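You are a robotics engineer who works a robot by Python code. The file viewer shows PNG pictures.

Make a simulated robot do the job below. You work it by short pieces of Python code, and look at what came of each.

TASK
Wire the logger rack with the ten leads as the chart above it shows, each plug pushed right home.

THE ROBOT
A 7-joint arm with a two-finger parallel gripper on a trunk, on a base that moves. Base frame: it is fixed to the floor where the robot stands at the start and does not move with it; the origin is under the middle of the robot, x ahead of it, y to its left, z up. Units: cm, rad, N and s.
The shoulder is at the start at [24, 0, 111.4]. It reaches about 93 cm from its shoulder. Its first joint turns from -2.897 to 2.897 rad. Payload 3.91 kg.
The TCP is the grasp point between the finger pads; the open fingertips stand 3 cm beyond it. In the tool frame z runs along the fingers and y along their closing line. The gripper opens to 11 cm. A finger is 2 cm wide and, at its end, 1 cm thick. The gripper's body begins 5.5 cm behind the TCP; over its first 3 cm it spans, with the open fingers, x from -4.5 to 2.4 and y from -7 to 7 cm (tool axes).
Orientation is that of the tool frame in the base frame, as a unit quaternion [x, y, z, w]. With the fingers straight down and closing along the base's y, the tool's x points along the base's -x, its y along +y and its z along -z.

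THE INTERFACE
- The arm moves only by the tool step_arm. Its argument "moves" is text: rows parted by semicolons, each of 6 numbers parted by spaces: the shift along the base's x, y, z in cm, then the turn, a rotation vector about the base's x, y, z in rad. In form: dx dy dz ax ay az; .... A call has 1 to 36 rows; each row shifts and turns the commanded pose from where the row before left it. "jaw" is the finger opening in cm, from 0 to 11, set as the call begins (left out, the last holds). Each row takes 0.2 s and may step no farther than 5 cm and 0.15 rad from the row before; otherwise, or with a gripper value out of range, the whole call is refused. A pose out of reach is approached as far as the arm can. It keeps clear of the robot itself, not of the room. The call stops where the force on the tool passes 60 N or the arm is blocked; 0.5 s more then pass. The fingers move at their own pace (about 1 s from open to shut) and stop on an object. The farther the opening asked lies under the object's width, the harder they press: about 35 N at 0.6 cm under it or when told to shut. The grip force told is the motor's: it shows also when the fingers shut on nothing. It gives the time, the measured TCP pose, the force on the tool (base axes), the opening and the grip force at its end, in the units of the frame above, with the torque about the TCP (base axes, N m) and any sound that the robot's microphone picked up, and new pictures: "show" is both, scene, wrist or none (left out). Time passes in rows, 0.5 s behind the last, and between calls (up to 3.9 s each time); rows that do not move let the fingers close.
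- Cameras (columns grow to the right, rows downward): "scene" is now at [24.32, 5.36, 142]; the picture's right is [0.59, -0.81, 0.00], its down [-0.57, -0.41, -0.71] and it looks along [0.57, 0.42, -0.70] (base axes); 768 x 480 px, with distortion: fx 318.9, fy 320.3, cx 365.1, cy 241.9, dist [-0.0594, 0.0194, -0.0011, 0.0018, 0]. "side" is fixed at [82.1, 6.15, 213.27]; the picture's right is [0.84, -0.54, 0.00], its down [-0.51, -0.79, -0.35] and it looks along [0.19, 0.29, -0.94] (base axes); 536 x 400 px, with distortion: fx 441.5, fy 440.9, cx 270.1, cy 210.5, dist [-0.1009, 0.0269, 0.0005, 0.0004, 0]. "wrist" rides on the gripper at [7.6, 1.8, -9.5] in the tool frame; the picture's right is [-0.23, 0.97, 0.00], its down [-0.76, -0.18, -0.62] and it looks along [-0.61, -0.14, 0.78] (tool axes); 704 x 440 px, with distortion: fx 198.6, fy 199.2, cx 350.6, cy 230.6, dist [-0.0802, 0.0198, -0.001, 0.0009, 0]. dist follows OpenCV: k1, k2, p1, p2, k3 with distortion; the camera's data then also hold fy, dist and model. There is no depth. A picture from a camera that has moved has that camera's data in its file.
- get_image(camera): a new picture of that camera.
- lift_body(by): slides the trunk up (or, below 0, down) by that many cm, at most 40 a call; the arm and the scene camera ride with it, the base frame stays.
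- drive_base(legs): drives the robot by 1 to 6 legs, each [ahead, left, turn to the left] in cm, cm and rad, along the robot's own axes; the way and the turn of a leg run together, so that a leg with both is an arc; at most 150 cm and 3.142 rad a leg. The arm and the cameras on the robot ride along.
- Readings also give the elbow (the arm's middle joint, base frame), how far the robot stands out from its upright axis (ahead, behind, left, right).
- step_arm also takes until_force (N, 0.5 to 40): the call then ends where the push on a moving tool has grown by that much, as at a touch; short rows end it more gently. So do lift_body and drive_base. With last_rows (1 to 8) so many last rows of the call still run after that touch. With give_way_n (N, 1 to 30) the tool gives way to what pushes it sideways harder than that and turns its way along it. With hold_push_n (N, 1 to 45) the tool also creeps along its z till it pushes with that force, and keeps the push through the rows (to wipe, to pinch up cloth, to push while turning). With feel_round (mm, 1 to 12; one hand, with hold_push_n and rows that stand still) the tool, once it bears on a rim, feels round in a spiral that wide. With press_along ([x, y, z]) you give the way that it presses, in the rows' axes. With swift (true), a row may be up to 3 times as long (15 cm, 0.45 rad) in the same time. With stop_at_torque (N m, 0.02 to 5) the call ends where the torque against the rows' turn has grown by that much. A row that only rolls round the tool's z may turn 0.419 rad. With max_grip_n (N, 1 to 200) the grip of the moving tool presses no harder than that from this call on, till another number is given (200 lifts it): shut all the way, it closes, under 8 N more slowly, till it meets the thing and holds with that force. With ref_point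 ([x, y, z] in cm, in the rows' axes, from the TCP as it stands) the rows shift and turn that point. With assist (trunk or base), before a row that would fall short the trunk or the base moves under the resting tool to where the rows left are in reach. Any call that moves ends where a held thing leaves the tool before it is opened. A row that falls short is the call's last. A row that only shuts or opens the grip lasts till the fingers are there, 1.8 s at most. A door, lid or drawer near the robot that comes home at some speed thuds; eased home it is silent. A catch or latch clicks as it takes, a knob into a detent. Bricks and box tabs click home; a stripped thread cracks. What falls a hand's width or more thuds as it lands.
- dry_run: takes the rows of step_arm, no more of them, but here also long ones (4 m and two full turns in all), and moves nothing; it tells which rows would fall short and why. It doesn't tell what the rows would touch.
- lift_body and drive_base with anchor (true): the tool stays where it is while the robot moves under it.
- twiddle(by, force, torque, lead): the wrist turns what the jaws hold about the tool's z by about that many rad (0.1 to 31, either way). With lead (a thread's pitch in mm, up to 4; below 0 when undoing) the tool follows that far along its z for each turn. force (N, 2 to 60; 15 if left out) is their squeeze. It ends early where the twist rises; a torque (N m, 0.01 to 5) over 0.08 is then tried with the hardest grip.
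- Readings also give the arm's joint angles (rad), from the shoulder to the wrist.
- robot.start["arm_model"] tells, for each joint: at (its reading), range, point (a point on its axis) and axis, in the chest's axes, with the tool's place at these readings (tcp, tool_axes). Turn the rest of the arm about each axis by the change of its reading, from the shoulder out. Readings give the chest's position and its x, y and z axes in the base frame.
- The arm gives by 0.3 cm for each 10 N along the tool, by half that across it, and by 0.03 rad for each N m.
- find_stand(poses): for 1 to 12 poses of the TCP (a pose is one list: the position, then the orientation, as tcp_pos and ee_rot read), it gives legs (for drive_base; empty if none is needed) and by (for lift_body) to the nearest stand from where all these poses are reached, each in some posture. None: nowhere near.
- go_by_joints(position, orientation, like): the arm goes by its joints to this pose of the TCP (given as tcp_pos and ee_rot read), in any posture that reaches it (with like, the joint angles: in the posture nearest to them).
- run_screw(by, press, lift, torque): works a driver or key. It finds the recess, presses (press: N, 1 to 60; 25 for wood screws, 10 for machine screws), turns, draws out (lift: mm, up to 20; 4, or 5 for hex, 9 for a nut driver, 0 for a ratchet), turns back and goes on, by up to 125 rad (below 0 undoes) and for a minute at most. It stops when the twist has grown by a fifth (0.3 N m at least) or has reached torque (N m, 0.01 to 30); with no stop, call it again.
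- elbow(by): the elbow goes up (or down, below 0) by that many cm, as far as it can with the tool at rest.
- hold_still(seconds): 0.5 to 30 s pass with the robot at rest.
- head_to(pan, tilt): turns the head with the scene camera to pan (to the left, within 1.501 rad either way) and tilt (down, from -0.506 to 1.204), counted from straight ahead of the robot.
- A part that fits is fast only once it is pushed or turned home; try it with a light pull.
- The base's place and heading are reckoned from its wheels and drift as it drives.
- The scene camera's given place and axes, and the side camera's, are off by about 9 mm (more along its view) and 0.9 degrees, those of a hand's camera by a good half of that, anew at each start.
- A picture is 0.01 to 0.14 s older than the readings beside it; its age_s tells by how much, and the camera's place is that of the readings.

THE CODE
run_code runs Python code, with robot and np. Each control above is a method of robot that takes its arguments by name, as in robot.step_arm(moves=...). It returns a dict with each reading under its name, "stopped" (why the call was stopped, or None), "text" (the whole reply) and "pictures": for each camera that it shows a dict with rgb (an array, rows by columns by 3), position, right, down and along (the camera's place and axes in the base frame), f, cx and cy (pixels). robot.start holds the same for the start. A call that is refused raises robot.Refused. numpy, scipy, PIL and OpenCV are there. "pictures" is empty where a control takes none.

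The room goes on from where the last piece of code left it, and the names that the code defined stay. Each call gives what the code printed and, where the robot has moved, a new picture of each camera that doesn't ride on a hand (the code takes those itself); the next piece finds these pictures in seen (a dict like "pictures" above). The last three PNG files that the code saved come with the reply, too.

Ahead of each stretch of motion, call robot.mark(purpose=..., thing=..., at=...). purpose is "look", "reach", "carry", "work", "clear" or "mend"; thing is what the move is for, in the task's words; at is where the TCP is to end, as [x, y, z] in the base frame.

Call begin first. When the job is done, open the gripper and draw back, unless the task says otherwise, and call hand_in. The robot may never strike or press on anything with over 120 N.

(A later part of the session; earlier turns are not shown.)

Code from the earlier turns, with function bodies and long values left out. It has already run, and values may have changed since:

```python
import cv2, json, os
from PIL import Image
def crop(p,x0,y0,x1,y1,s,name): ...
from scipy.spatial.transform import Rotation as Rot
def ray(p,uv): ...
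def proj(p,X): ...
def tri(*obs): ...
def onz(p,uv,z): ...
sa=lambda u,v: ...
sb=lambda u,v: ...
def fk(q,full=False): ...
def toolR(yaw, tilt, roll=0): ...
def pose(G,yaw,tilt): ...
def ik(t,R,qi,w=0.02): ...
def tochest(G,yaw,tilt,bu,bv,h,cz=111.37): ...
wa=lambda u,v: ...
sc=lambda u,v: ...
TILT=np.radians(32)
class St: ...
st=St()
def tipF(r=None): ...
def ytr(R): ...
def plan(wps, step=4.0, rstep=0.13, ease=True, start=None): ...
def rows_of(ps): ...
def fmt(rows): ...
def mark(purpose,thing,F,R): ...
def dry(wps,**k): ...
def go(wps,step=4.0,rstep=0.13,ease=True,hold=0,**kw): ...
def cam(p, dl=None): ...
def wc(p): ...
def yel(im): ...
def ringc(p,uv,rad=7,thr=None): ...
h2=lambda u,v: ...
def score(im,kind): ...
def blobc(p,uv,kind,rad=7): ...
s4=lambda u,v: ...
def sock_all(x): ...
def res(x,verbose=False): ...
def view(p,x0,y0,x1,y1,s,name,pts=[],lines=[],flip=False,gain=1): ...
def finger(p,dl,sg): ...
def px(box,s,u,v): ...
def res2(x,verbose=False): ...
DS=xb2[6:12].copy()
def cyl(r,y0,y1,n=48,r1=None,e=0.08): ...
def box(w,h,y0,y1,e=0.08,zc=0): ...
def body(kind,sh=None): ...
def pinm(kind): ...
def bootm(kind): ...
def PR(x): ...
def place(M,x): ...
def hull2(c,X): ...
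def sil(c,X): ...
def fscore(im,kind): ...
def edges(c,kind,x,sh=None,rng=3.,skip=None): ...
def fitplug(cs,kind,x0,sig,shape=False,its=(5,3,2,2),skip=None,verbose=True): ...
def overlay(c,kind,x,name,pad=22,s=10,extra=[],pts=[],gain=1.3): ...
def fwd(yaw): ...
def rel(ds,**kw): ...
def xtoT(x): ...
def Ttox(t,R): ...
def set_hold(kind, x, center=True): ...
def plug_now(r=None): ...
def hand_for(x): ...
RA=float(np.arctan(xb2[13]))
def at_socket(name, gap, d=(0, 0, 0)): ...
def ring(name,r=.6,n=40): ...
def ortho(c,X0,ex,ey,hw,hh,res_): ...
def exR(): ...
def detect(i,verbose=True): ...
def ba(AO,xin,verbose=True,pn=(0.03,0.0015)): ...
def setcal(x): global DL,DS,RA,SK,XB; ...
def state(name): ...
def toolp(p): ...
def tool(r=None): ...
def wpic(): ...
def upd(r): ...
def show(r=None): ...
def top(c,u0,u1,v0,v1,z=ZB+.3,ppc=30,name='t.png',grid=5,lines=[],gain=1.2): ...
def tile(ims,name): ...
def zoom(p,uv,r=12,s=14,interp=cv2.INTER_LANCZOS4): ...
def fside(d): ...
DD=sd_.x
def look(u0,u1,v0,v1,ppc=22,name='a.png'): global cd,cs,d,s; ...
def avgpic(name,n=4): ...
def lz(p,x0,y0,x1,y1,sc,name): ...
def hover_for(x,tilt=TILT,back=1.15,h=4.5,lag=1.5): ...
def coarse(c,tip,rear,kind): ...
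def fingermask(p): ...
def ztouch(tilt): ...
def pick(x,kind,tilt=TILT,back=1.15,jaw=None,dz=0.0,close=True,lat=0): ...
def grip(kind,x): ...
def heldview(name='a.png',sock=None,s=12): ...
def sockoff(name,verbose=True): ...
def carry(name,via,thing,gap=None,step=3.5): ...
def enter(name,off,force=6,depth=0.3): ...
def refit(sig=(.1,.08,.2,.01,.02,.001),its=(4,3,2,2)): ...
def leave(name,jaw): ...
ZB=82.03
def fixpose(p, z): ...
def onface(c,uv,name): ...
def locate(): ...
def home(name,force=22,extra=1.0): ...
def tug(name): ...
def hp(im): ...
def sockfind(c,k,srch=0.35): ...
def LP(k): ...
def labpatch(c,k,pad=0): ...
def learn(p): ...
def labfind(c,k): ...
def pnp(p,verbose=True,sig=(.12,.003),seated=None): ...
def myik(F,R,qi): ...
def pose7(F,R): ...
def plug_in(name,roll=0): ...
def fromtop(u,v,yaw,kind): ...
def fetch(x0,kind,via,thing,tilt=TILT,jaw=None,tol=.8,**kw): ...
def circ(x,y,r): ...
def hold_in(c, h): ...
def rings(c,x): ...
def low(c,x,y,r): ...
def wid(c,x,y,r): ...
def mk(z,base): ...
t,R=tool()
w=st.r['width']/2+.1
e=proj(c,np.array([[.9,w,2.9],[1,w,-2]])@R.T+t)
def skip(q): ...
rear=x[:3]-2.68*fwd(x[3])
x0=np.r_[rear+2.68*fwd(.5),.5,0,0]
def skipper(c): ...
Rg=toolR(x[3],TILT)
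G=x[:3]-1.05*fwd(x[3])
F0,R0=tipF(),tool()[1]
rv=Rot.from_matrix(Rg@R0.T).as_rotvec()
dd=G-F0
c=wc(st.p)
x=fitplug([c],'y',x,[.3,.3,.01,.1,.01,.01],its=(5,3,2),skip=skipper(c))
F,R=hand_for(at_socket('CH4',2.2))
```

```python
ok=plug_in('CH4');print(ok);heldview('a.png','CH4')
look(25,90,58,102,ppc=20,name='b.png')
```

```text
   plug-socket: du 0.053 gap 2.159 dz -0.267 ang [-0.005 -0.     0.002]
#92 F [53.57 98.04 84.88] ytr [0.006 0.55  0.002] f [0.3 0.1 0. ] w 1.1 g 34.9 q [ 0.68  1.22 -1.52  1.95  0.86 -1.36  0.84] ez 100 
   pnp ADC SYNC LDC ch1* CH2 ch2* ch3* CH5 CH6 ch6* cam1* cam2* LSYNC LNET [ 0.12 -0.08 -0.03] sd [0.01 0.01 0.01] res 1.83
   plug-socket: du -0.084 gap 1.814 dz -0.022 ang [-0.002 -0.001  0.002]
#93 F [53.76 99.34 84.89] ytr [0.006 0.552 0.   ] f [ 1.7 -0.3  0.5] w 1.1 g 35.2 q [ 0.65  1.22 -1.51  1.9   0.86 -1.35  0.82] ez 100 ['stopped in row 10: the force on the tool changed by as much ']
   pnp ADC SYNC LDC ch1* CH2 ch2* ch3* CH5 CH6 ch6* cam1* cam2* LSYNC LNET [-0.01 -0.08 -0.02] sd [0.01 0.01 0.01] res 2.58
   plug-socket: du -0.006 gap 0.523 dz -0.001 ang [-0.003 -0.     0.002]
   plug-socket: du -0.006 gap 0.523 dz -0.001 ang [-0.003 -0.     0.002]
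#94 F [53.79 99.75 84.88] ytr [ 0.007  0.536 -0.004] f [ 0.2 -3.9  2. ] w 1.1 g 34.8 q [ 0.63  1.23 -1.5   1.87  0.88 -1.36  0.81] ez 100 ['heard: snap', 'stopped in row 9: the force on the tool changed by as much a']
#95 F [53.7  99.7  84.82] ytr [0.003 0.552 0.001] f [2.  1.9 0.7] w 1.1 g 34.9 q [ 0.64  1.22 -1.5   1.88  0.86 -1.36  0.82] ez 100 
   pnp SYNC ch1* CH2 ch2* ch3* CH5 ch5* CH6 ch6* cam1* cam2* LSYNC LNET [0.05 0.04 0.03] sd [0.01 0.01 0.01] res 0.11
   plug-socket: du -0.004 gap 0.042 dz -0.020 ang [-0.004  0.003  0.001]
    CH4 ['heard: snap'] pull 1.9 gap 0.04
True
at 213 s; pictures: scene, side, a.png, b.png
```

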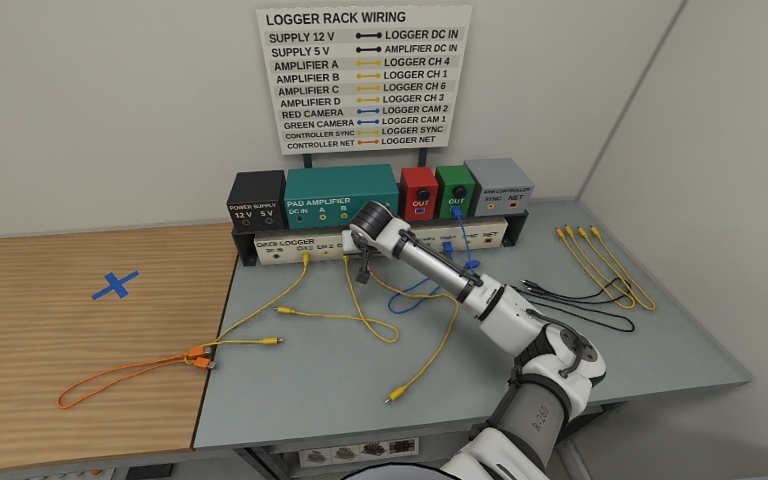

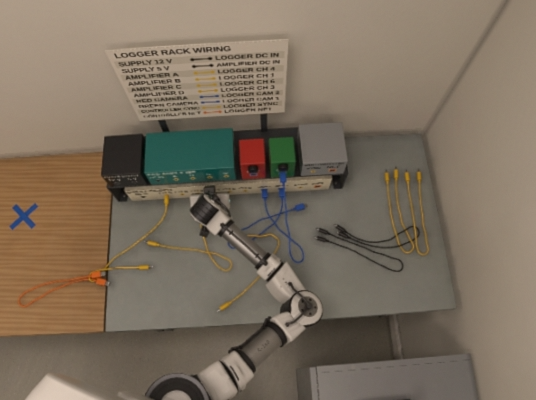

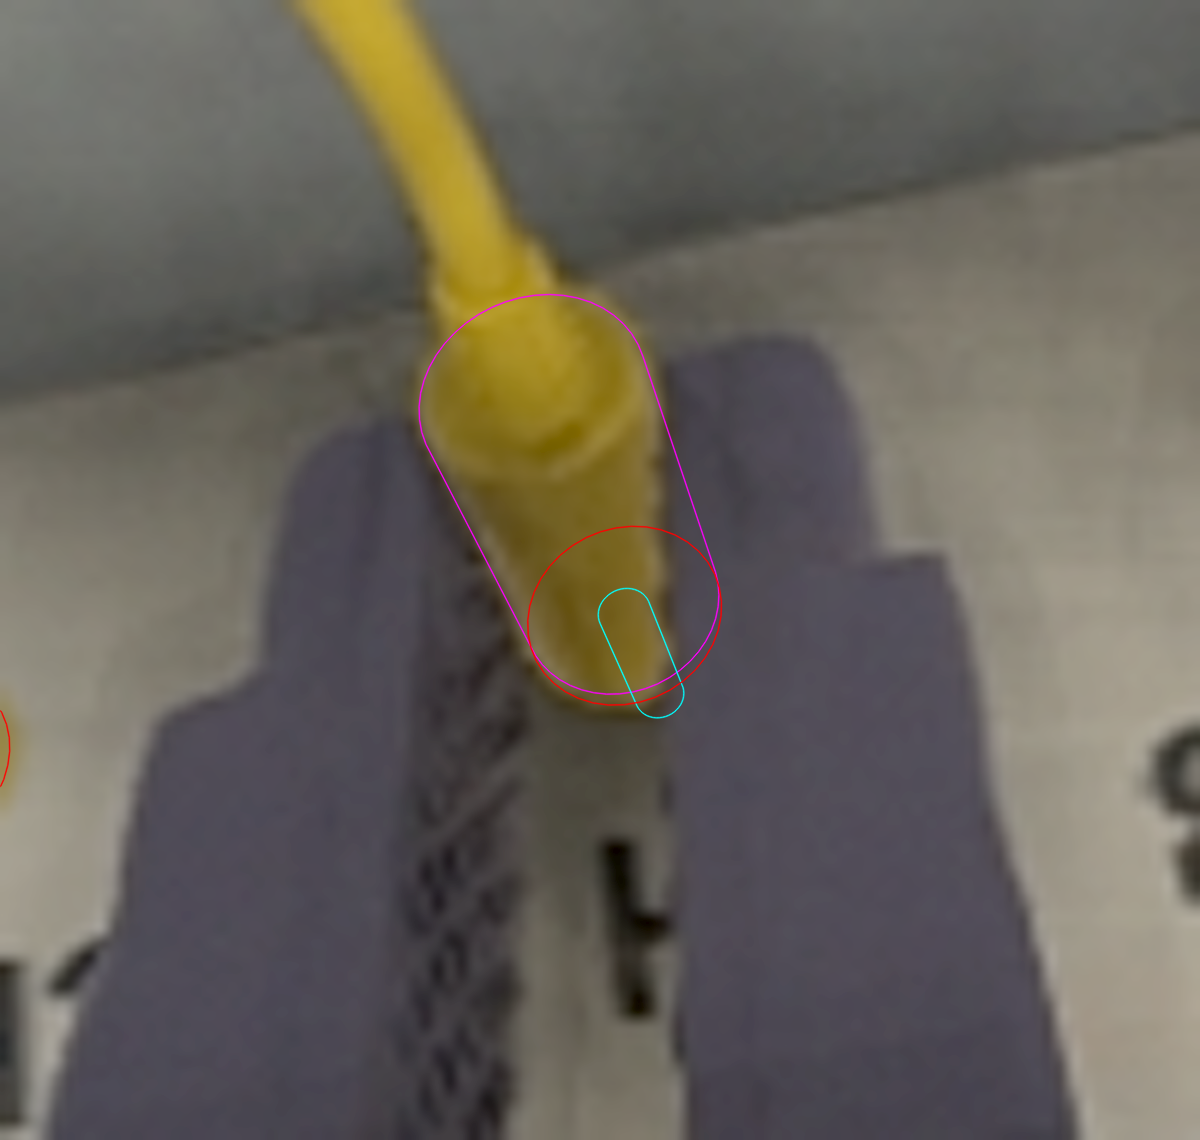

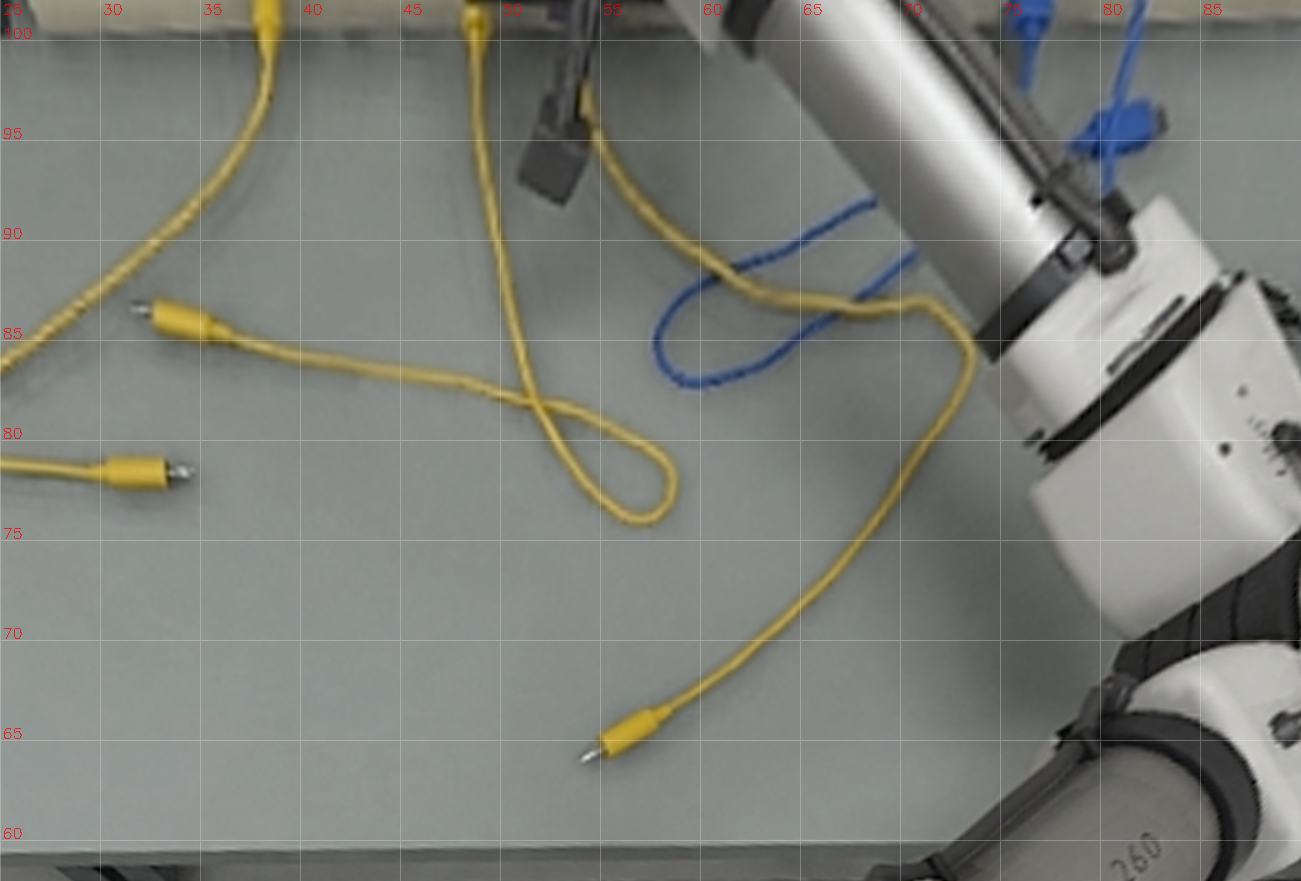

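```python
s=avgpic('scene',6);d=avgpic('side',6);cs,cd=cam(s,DS),cam(d,DD)
top(cs,84,126,68,110,z=ZB+.25,ppc=26,name='a.png');top(cd,84,126,68,110,z=ZB+.25,ppc=26,name='b.png')
cw=wc(st.W[77]) ;print(np.round(toolp(st.W[77])[0],1))
for i in range(74,82): print(i,np.round(toolp(st.W[i])[0],1))
```

```text
[102.1  68.1 102.9]
74 [101.7  74.1  89.2]
75 [102.9  74.3  85.4]
76 [102.9  74.3  85.4]
77 [102.1  68.1 102.9]
78 [102.2  74.9 115.1]
79 [84.4 67.2 85.3]
80 [84.4 67.2 85.3]
81 [63.  70.9 89.5]
at 213 s; pictures: a.png, b.png
```

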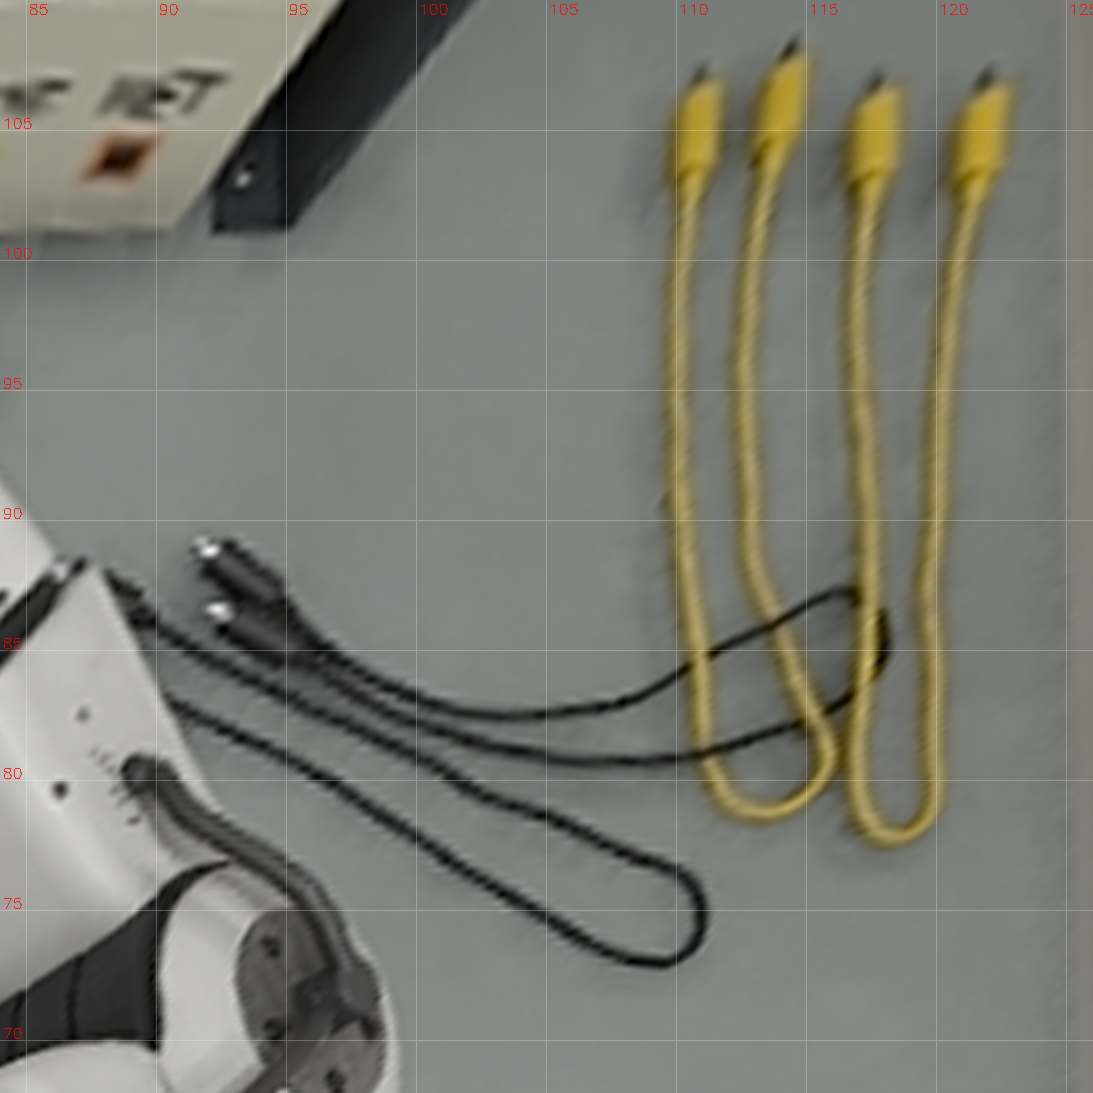

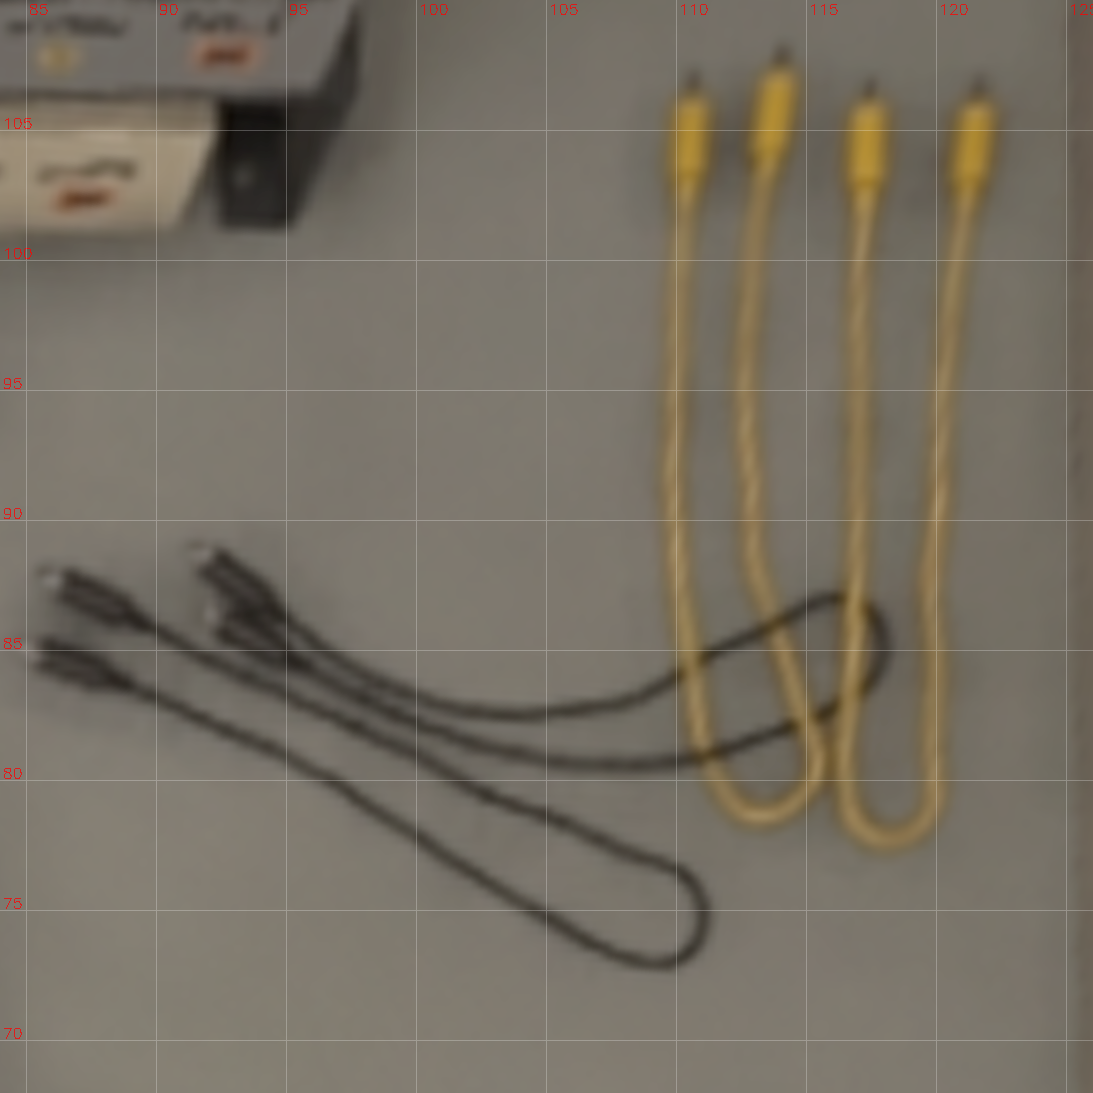

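```python
Rg=toolR(-1.5,np.radians(14));H=(np.array([113.0,78.7,86.3]),Rg)
F0,R0=tipF(),tool()[1];f=fwd(RA)
via=[(np.array([64,80,92.]),toolR(-.2,np.radians(26))),(np.array([92,75,92.]),toolR(-1.0,np.radians(18))),H]
t=dry([(F0-1.0*f+[0,0,1.8],R0),(F0-6*f+[0,0,4.5],R0)]+via+[(np.array([113.6,78.7,82.3]),Rg),(np.array([107,73,95]),Rg),(np.array([106,77,114]),Rg)],step=4.5);print(t)
if t=='every row is in reach':
    wp=leave('CH4',2.3)+via
    mark('reach','yellow lead (its bend, to lift it out of the black one)',*H);go(wp,step=4.4)
    c=wc(st.p);top(c,105,123,71,89,z=ZB+.2,ppc=50,name='a.png',grid=1)
```

```text
every row is in reach
#96 F [53.71 99.68 84.83] ytr [0.002 0.554 0.   ] f [ 0.9  1.  -0. ] w 2.32 g 0.2 q [ 0.64  1.22 -1.5   1.89  0.86 -1.36  0.82] ez 100 
#97 F [113.11  78.71  86.15] ytr [-1.496  0.237  0.005] f [ 1.  -0.6 -0.4] w 2.32 g 0.0 q [ 0.97  1.39 -1.25  0.8   1.03 -1.51  0.88] ez 107
at 218 s; pictures: scene, side, a.png
```

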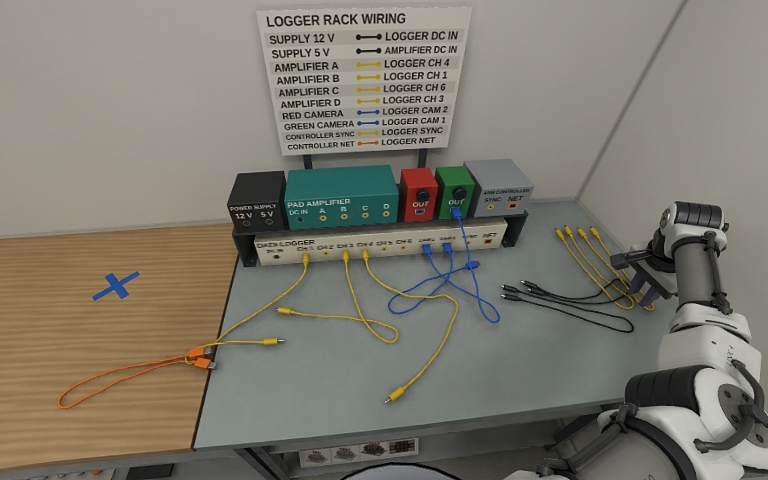

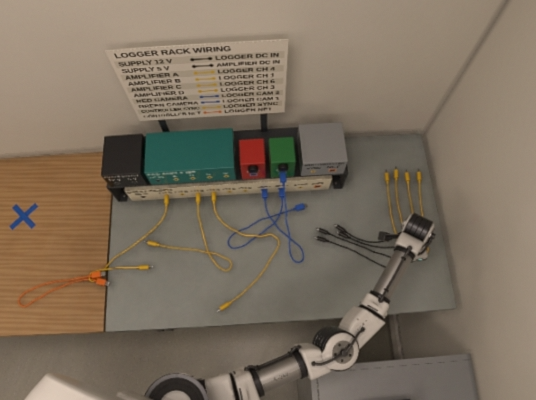

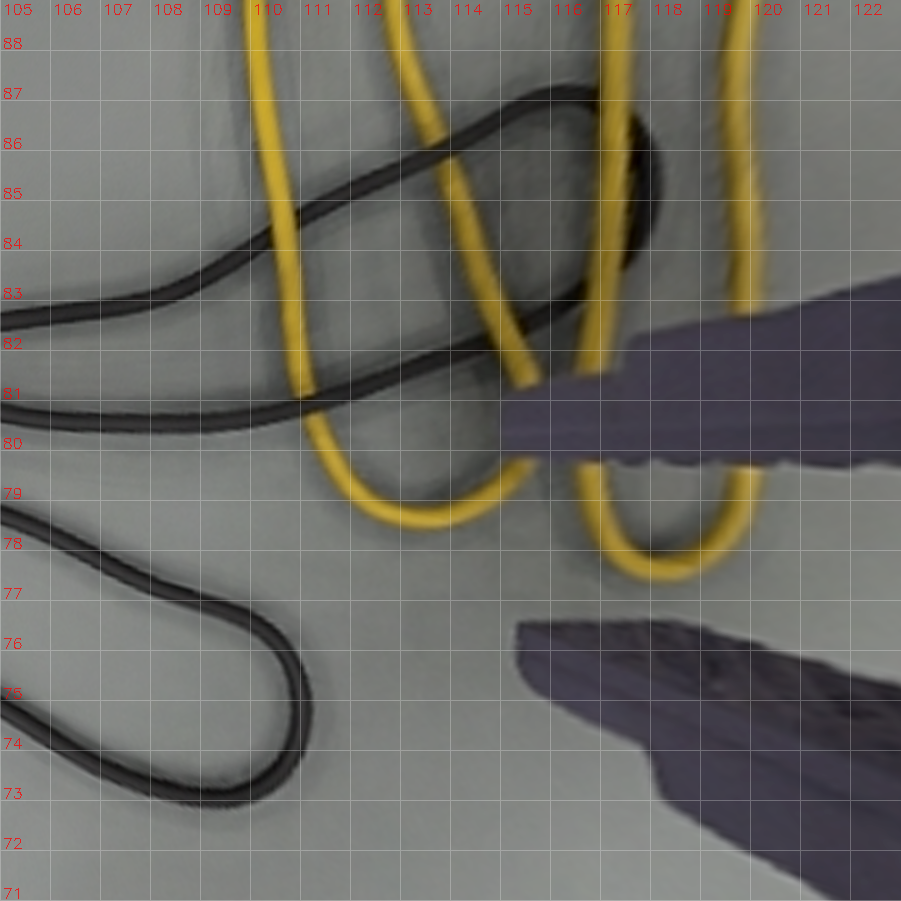

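```python
G=np.array([113.8,78.7,82.1]);Rg=toolR(-1.54,np.radians(13))
mark('reach','yellow lead',G,Rg)
go([(G+[0,0,1.8],Rg),(G,Rg)],step=1.2,until_force=4,jaw=2.0)
rel([[0,0,0]],jaw=0)
if st.r['grasp_force']<25: rel([[0,0,0]])
if st.r['width']>0.15:
    E=np.array([108.5,75,103.]);mark('carry','yellow lead (lift it out of the black one)',E,Rg)
    go([(G+[-2,-1.5,2.5],Rg),(np.array([109.5,74,92.]),Rg),(E,Rg)],step=2.5)
s=avgpic('scene',2);crop(s,480,160,740,370,5,'a.png')
Image.fromarray(st.p['rgb']).resize((1408,880),Image.LANCZOS).save('b.png')
```

```text
#98 F [113.62  78.72  82.27] ytr [-1.535  0.227 -0.005] f [ 0.2 -0.3 -0.9] w 2.01 g 0.1 q [ 0.91  1.35 -1.24  0.66  1.01 -1.45  0.86] ez 106 
#99 F [113.61  78.75  82.25] ytr [-1.535  0.227 -0.005] f [-0.1  0.2  0.1] w 0.24 g 35.6 q [ 0.91  1.35 -1.24  0.66  1.01 -1.45  0.86] ez 106 
#100 F [108.5   74.95 103.04] ytr [-1.543  0.231 -0.   ] f [-0.6  0.3 -0.5] w 0.24 g 34.8 q [ 1.1   1.56 -1.1   1.1   1.12 -1.86  1.03] ez 113
at 225 s; pictures: scene, side, a.png, b.png
```

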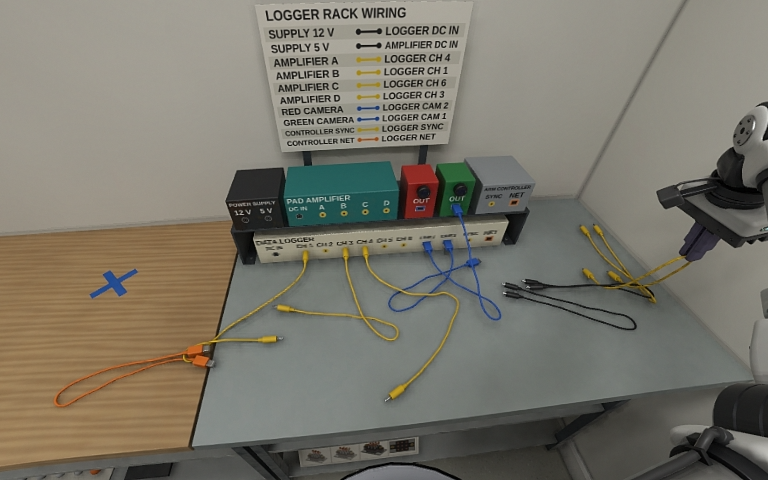

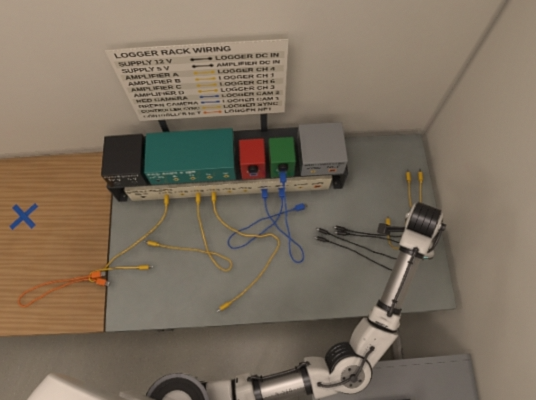

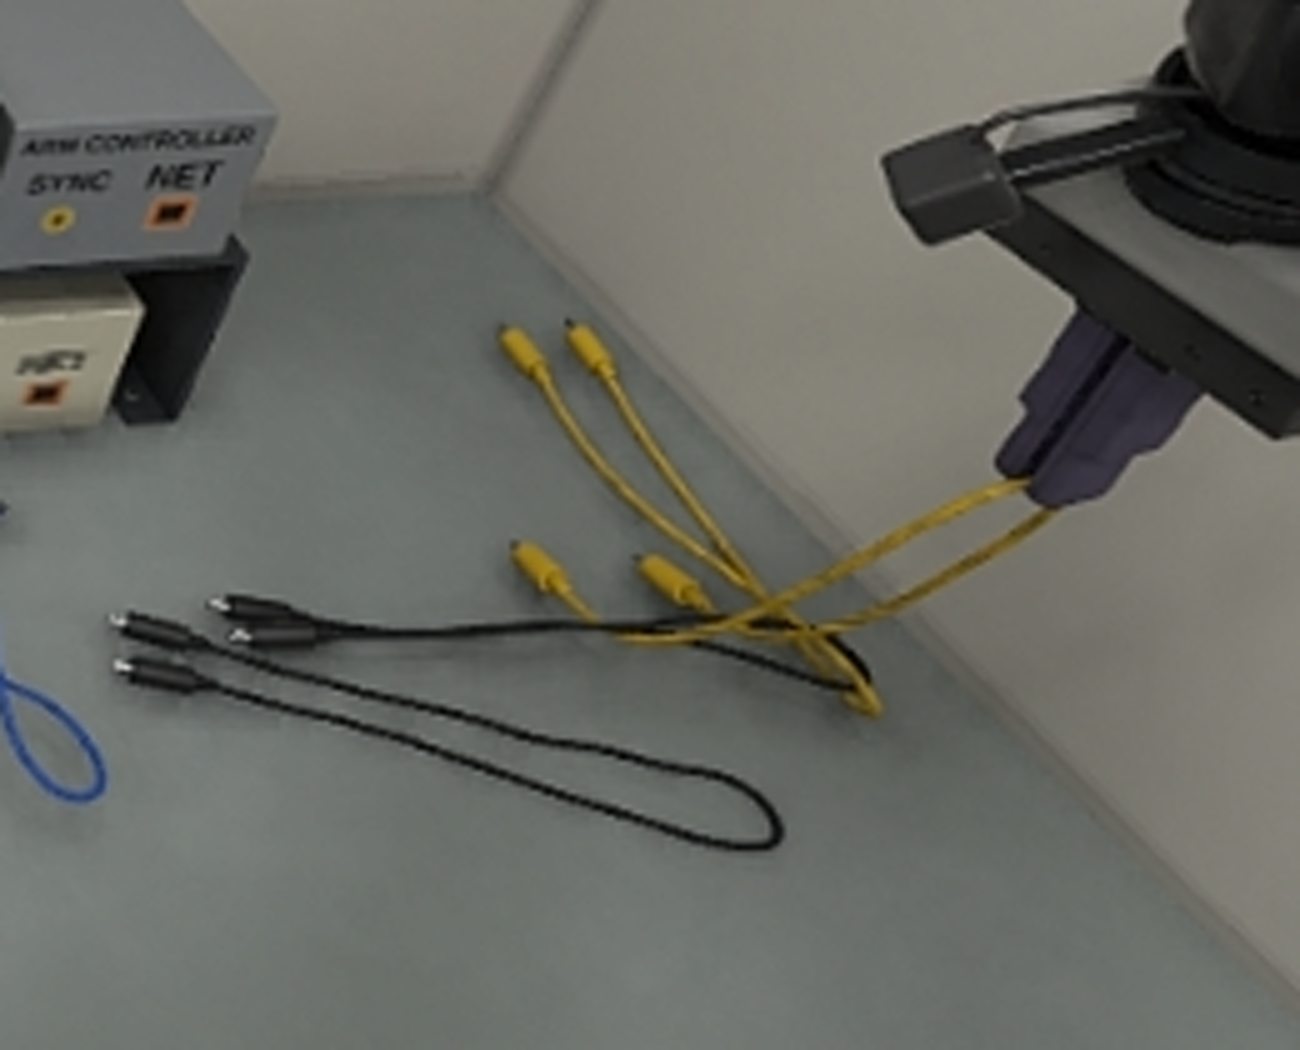

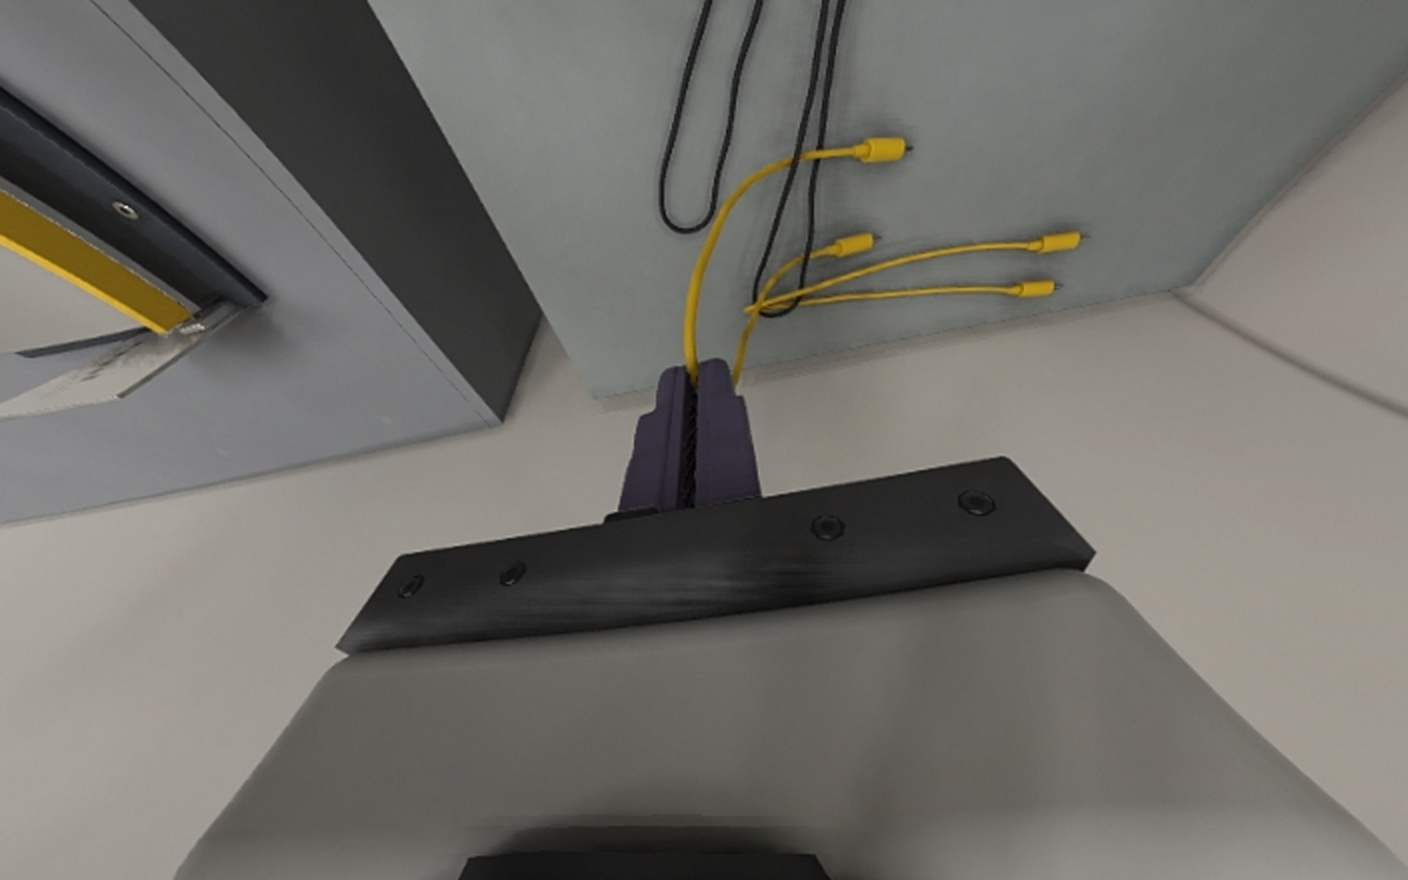

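```python
E=np.array([107,78,114.5]);mark('carry','yellow lead (lift it out of the black one)',E,Rg)
wp=[(np.array([108,77.5,109.]),Rg),(E,Rg)];print(dry(wp));go(wp,step=2.5)
s=avgpic('scene',1);crop(s,480,100,760,370,4,'a.png')
Image.fromarray(st.p['rgb']).resize((1408,880),Image.LANCZOS).save('b.png')
```

```text
every row is in reach
#101 F [107.11  77.78 114.48] ytr [-1.544  0.222  0.001] f [-0.1 -0.4 -0.5] w 0.28 g 34.9 q [ 0.93  1.78 -1.08  0.79  1.17 -1.94  0.93] ez 121
at 228 s; pictures: scene, side, a.png, b.png
```

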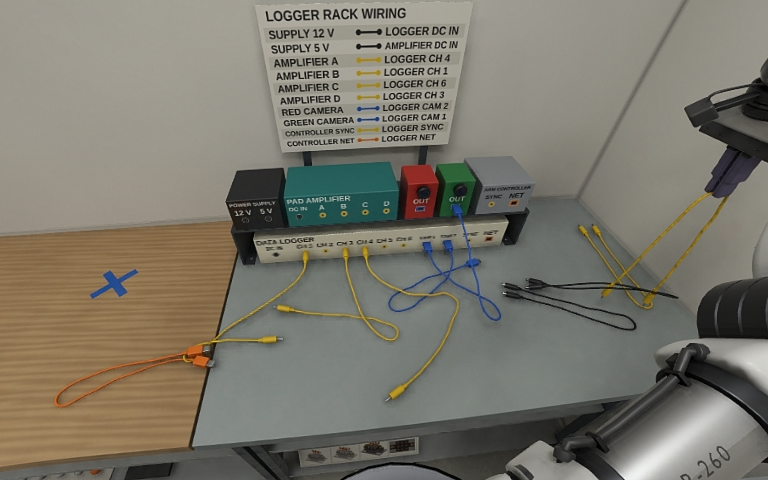

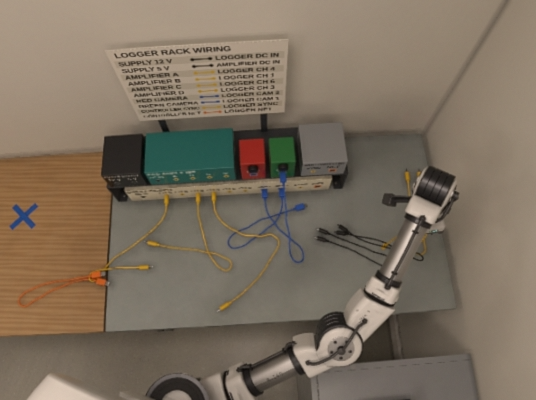

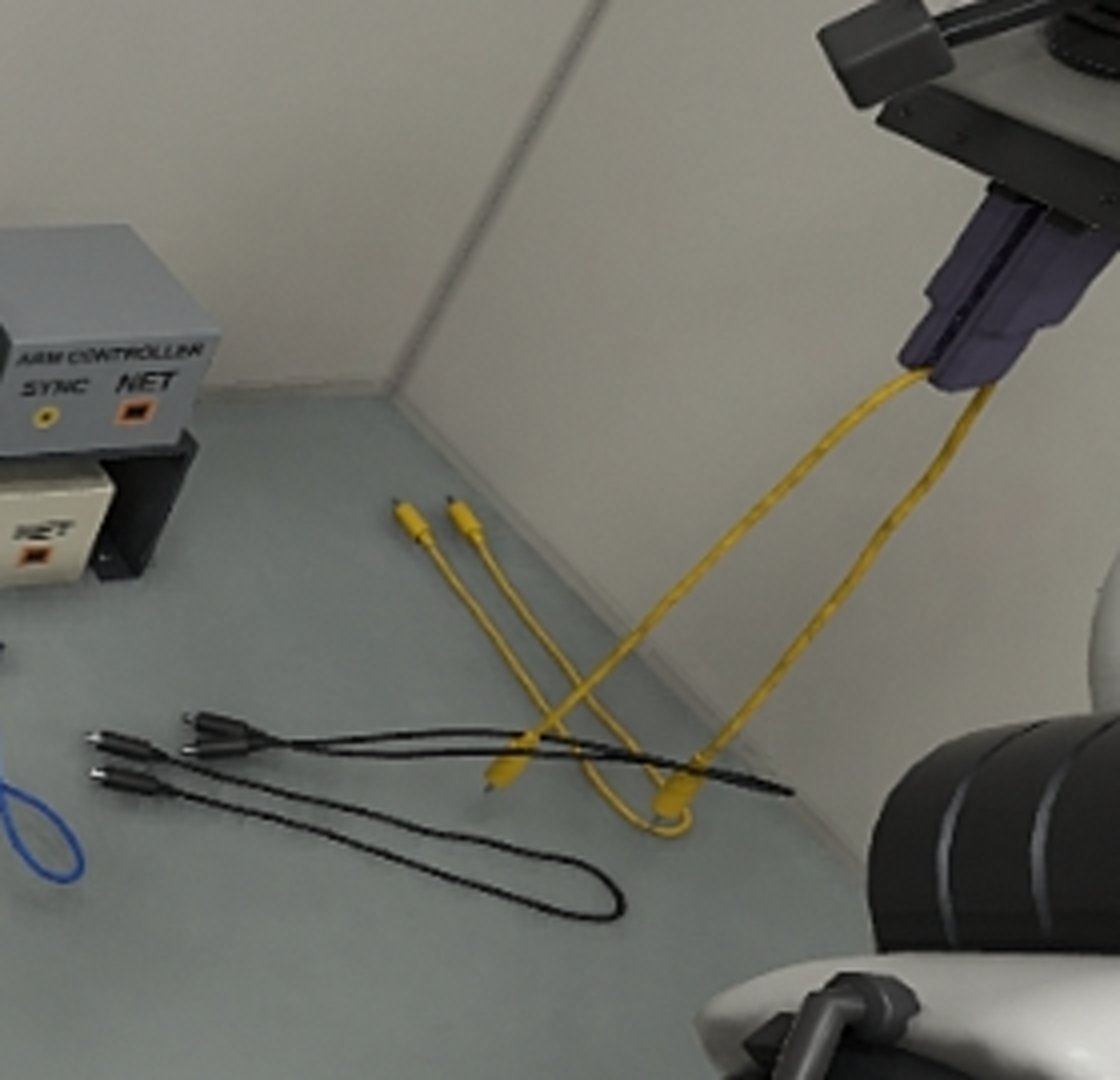

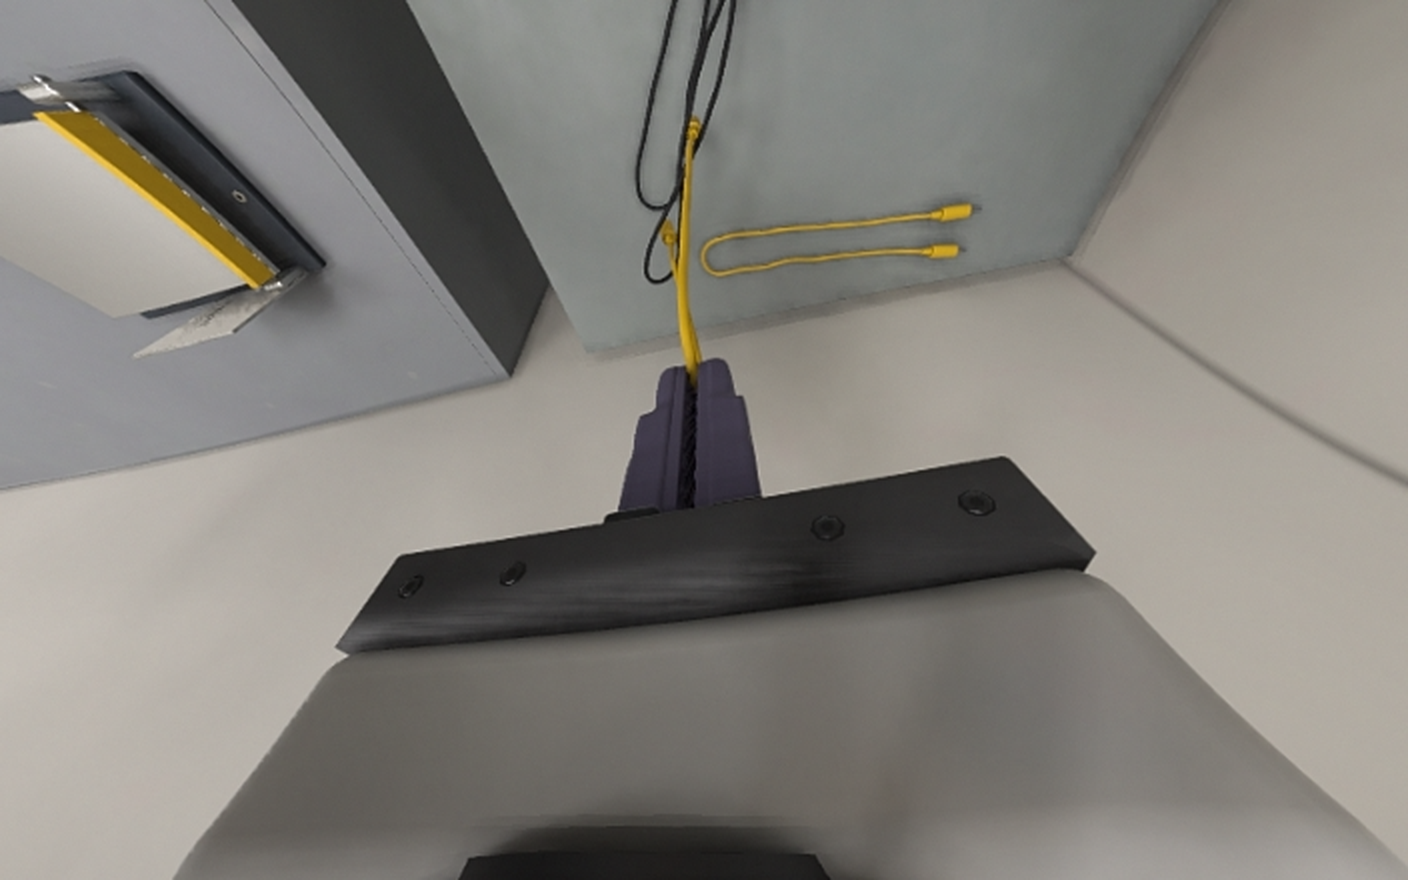

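```python
pw=avgpic('wrist',6);s=avgpic('scene',6);d=avgpic('side',6)
def lzg(p,x0,y0,x1,y1,sc,name,g=1.5):
    im=cv2.resize(p['rgb'][y0:y1,x0:x1],None,fx=sc,fy=sc,interpolation=cv2.INTER_LANCZOS4);im=(255*(im/255.)**(1/g)).astype(np.uint8)
    if name: Image.fromarray(im).save(name)
    return im
lzg(pw,305,0,385,150,8,'a.png');lzg(s,560,265,690,325,11,'b.png');lzg(d,320,205,445,275,10,'c.png')
```

```text
at 228 s; pictures: a.png, b.png, c.png
```

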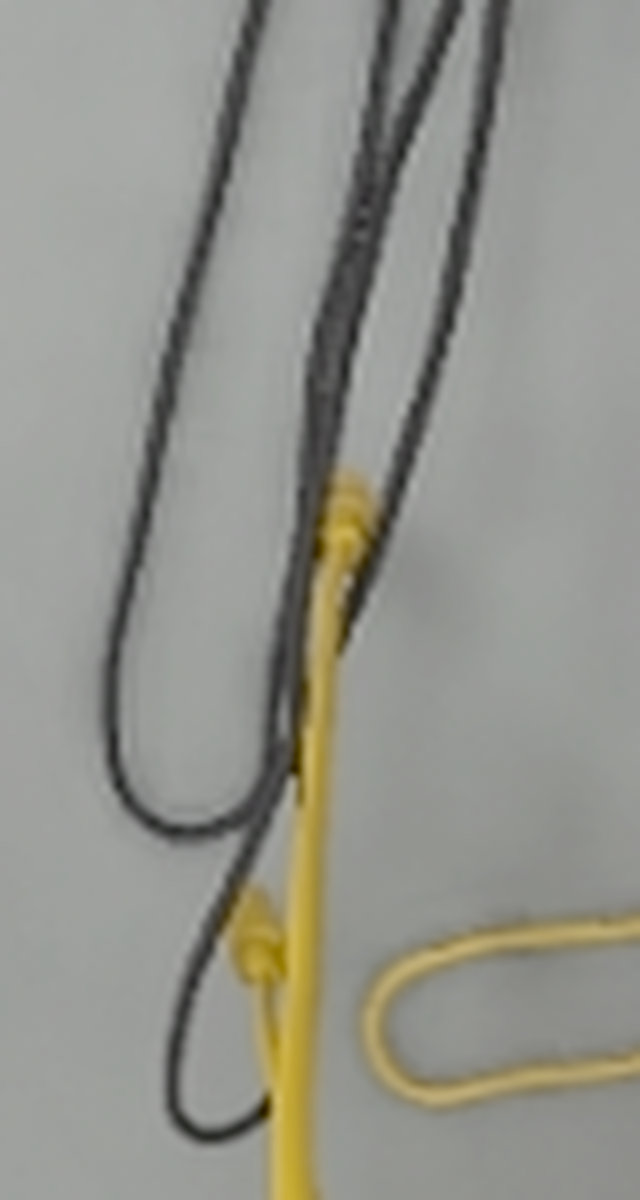

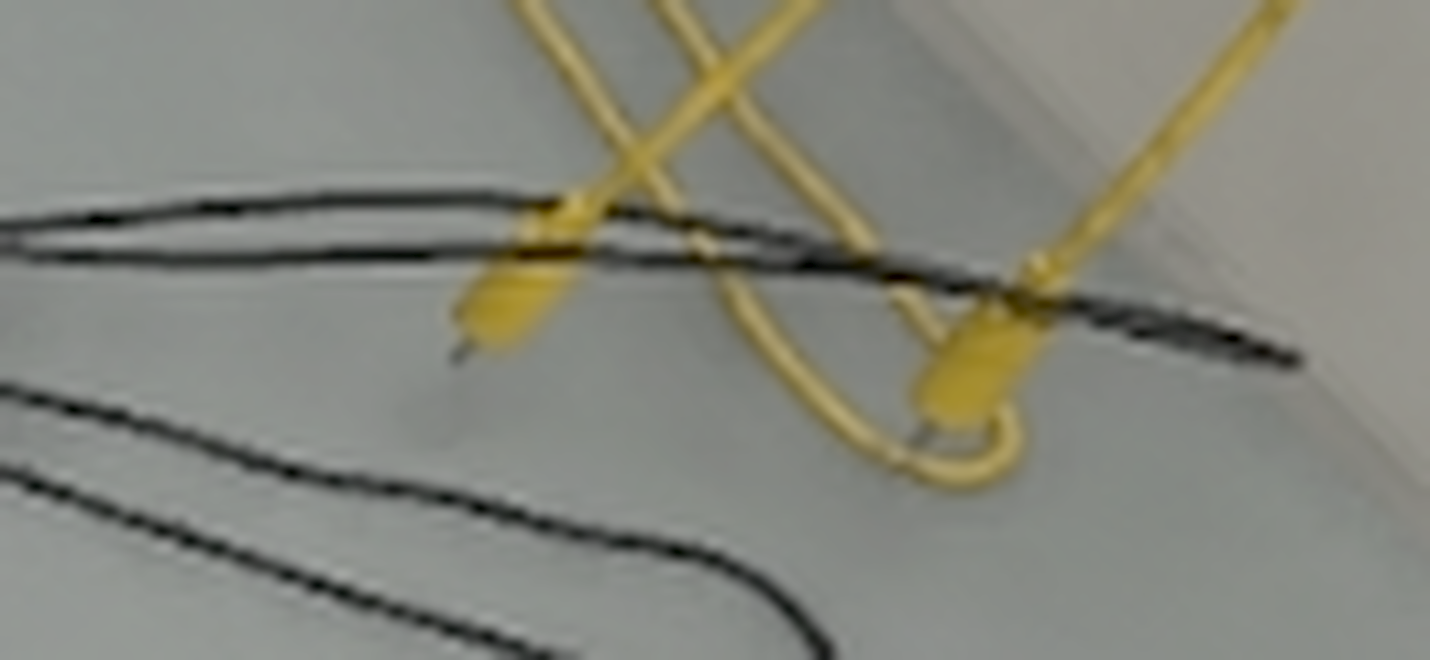

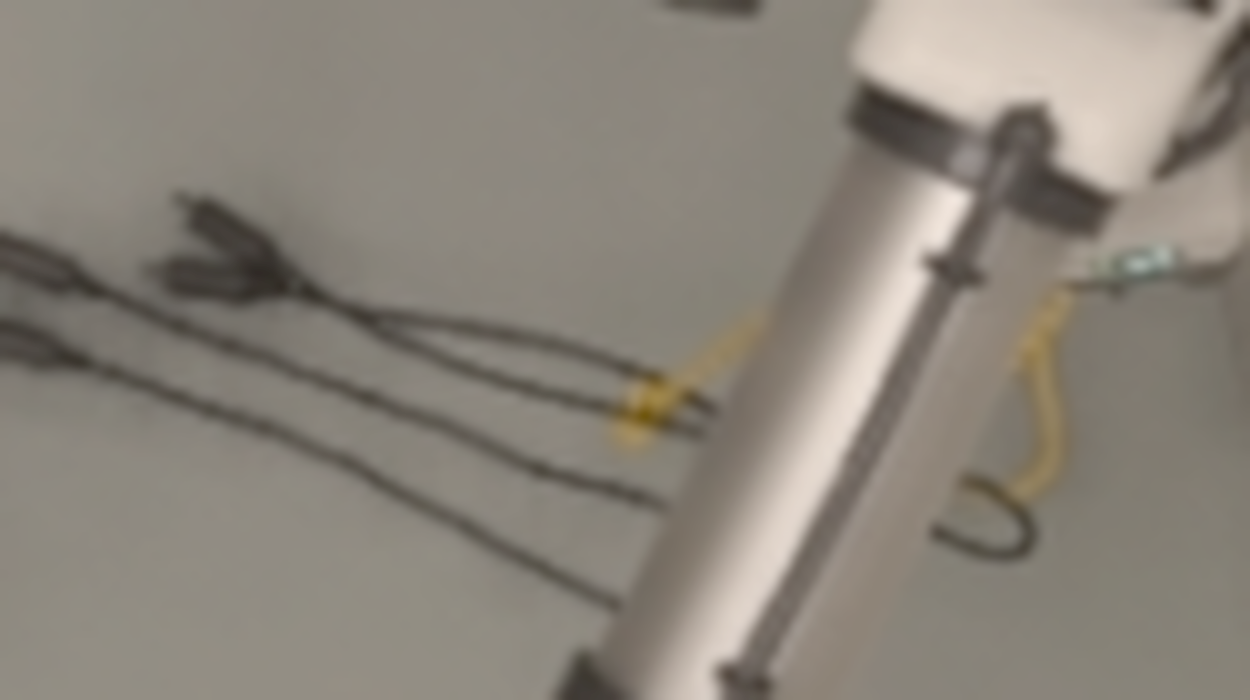

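```python
mark('work','yellow lead (shake the black one off its plugs)',tipF()+[-2,-1,1],Rg)
rel([[-1,-.5,6.5],[0,0,-6.5],[-1,-.5,6.5],[0,0,-5.5]],swift=True)
s=avgpic('scene',1);crop(s,480,100,760,370,4,'a.png')
lzg(st.p,250,0,500,220,4,'b.png');
```

```text
#102 F [105.22  77.07 115.48] ytr [-1.543  0.228  0.004] f [-0.4  0.3 -0.5] w 0.28 g 34.8 q [ 1.    1.82 -1.15  0.93  1.31 -1.94  1.03] ez 122
at 231 s; pictures: scene, side, a.png, b.png
```

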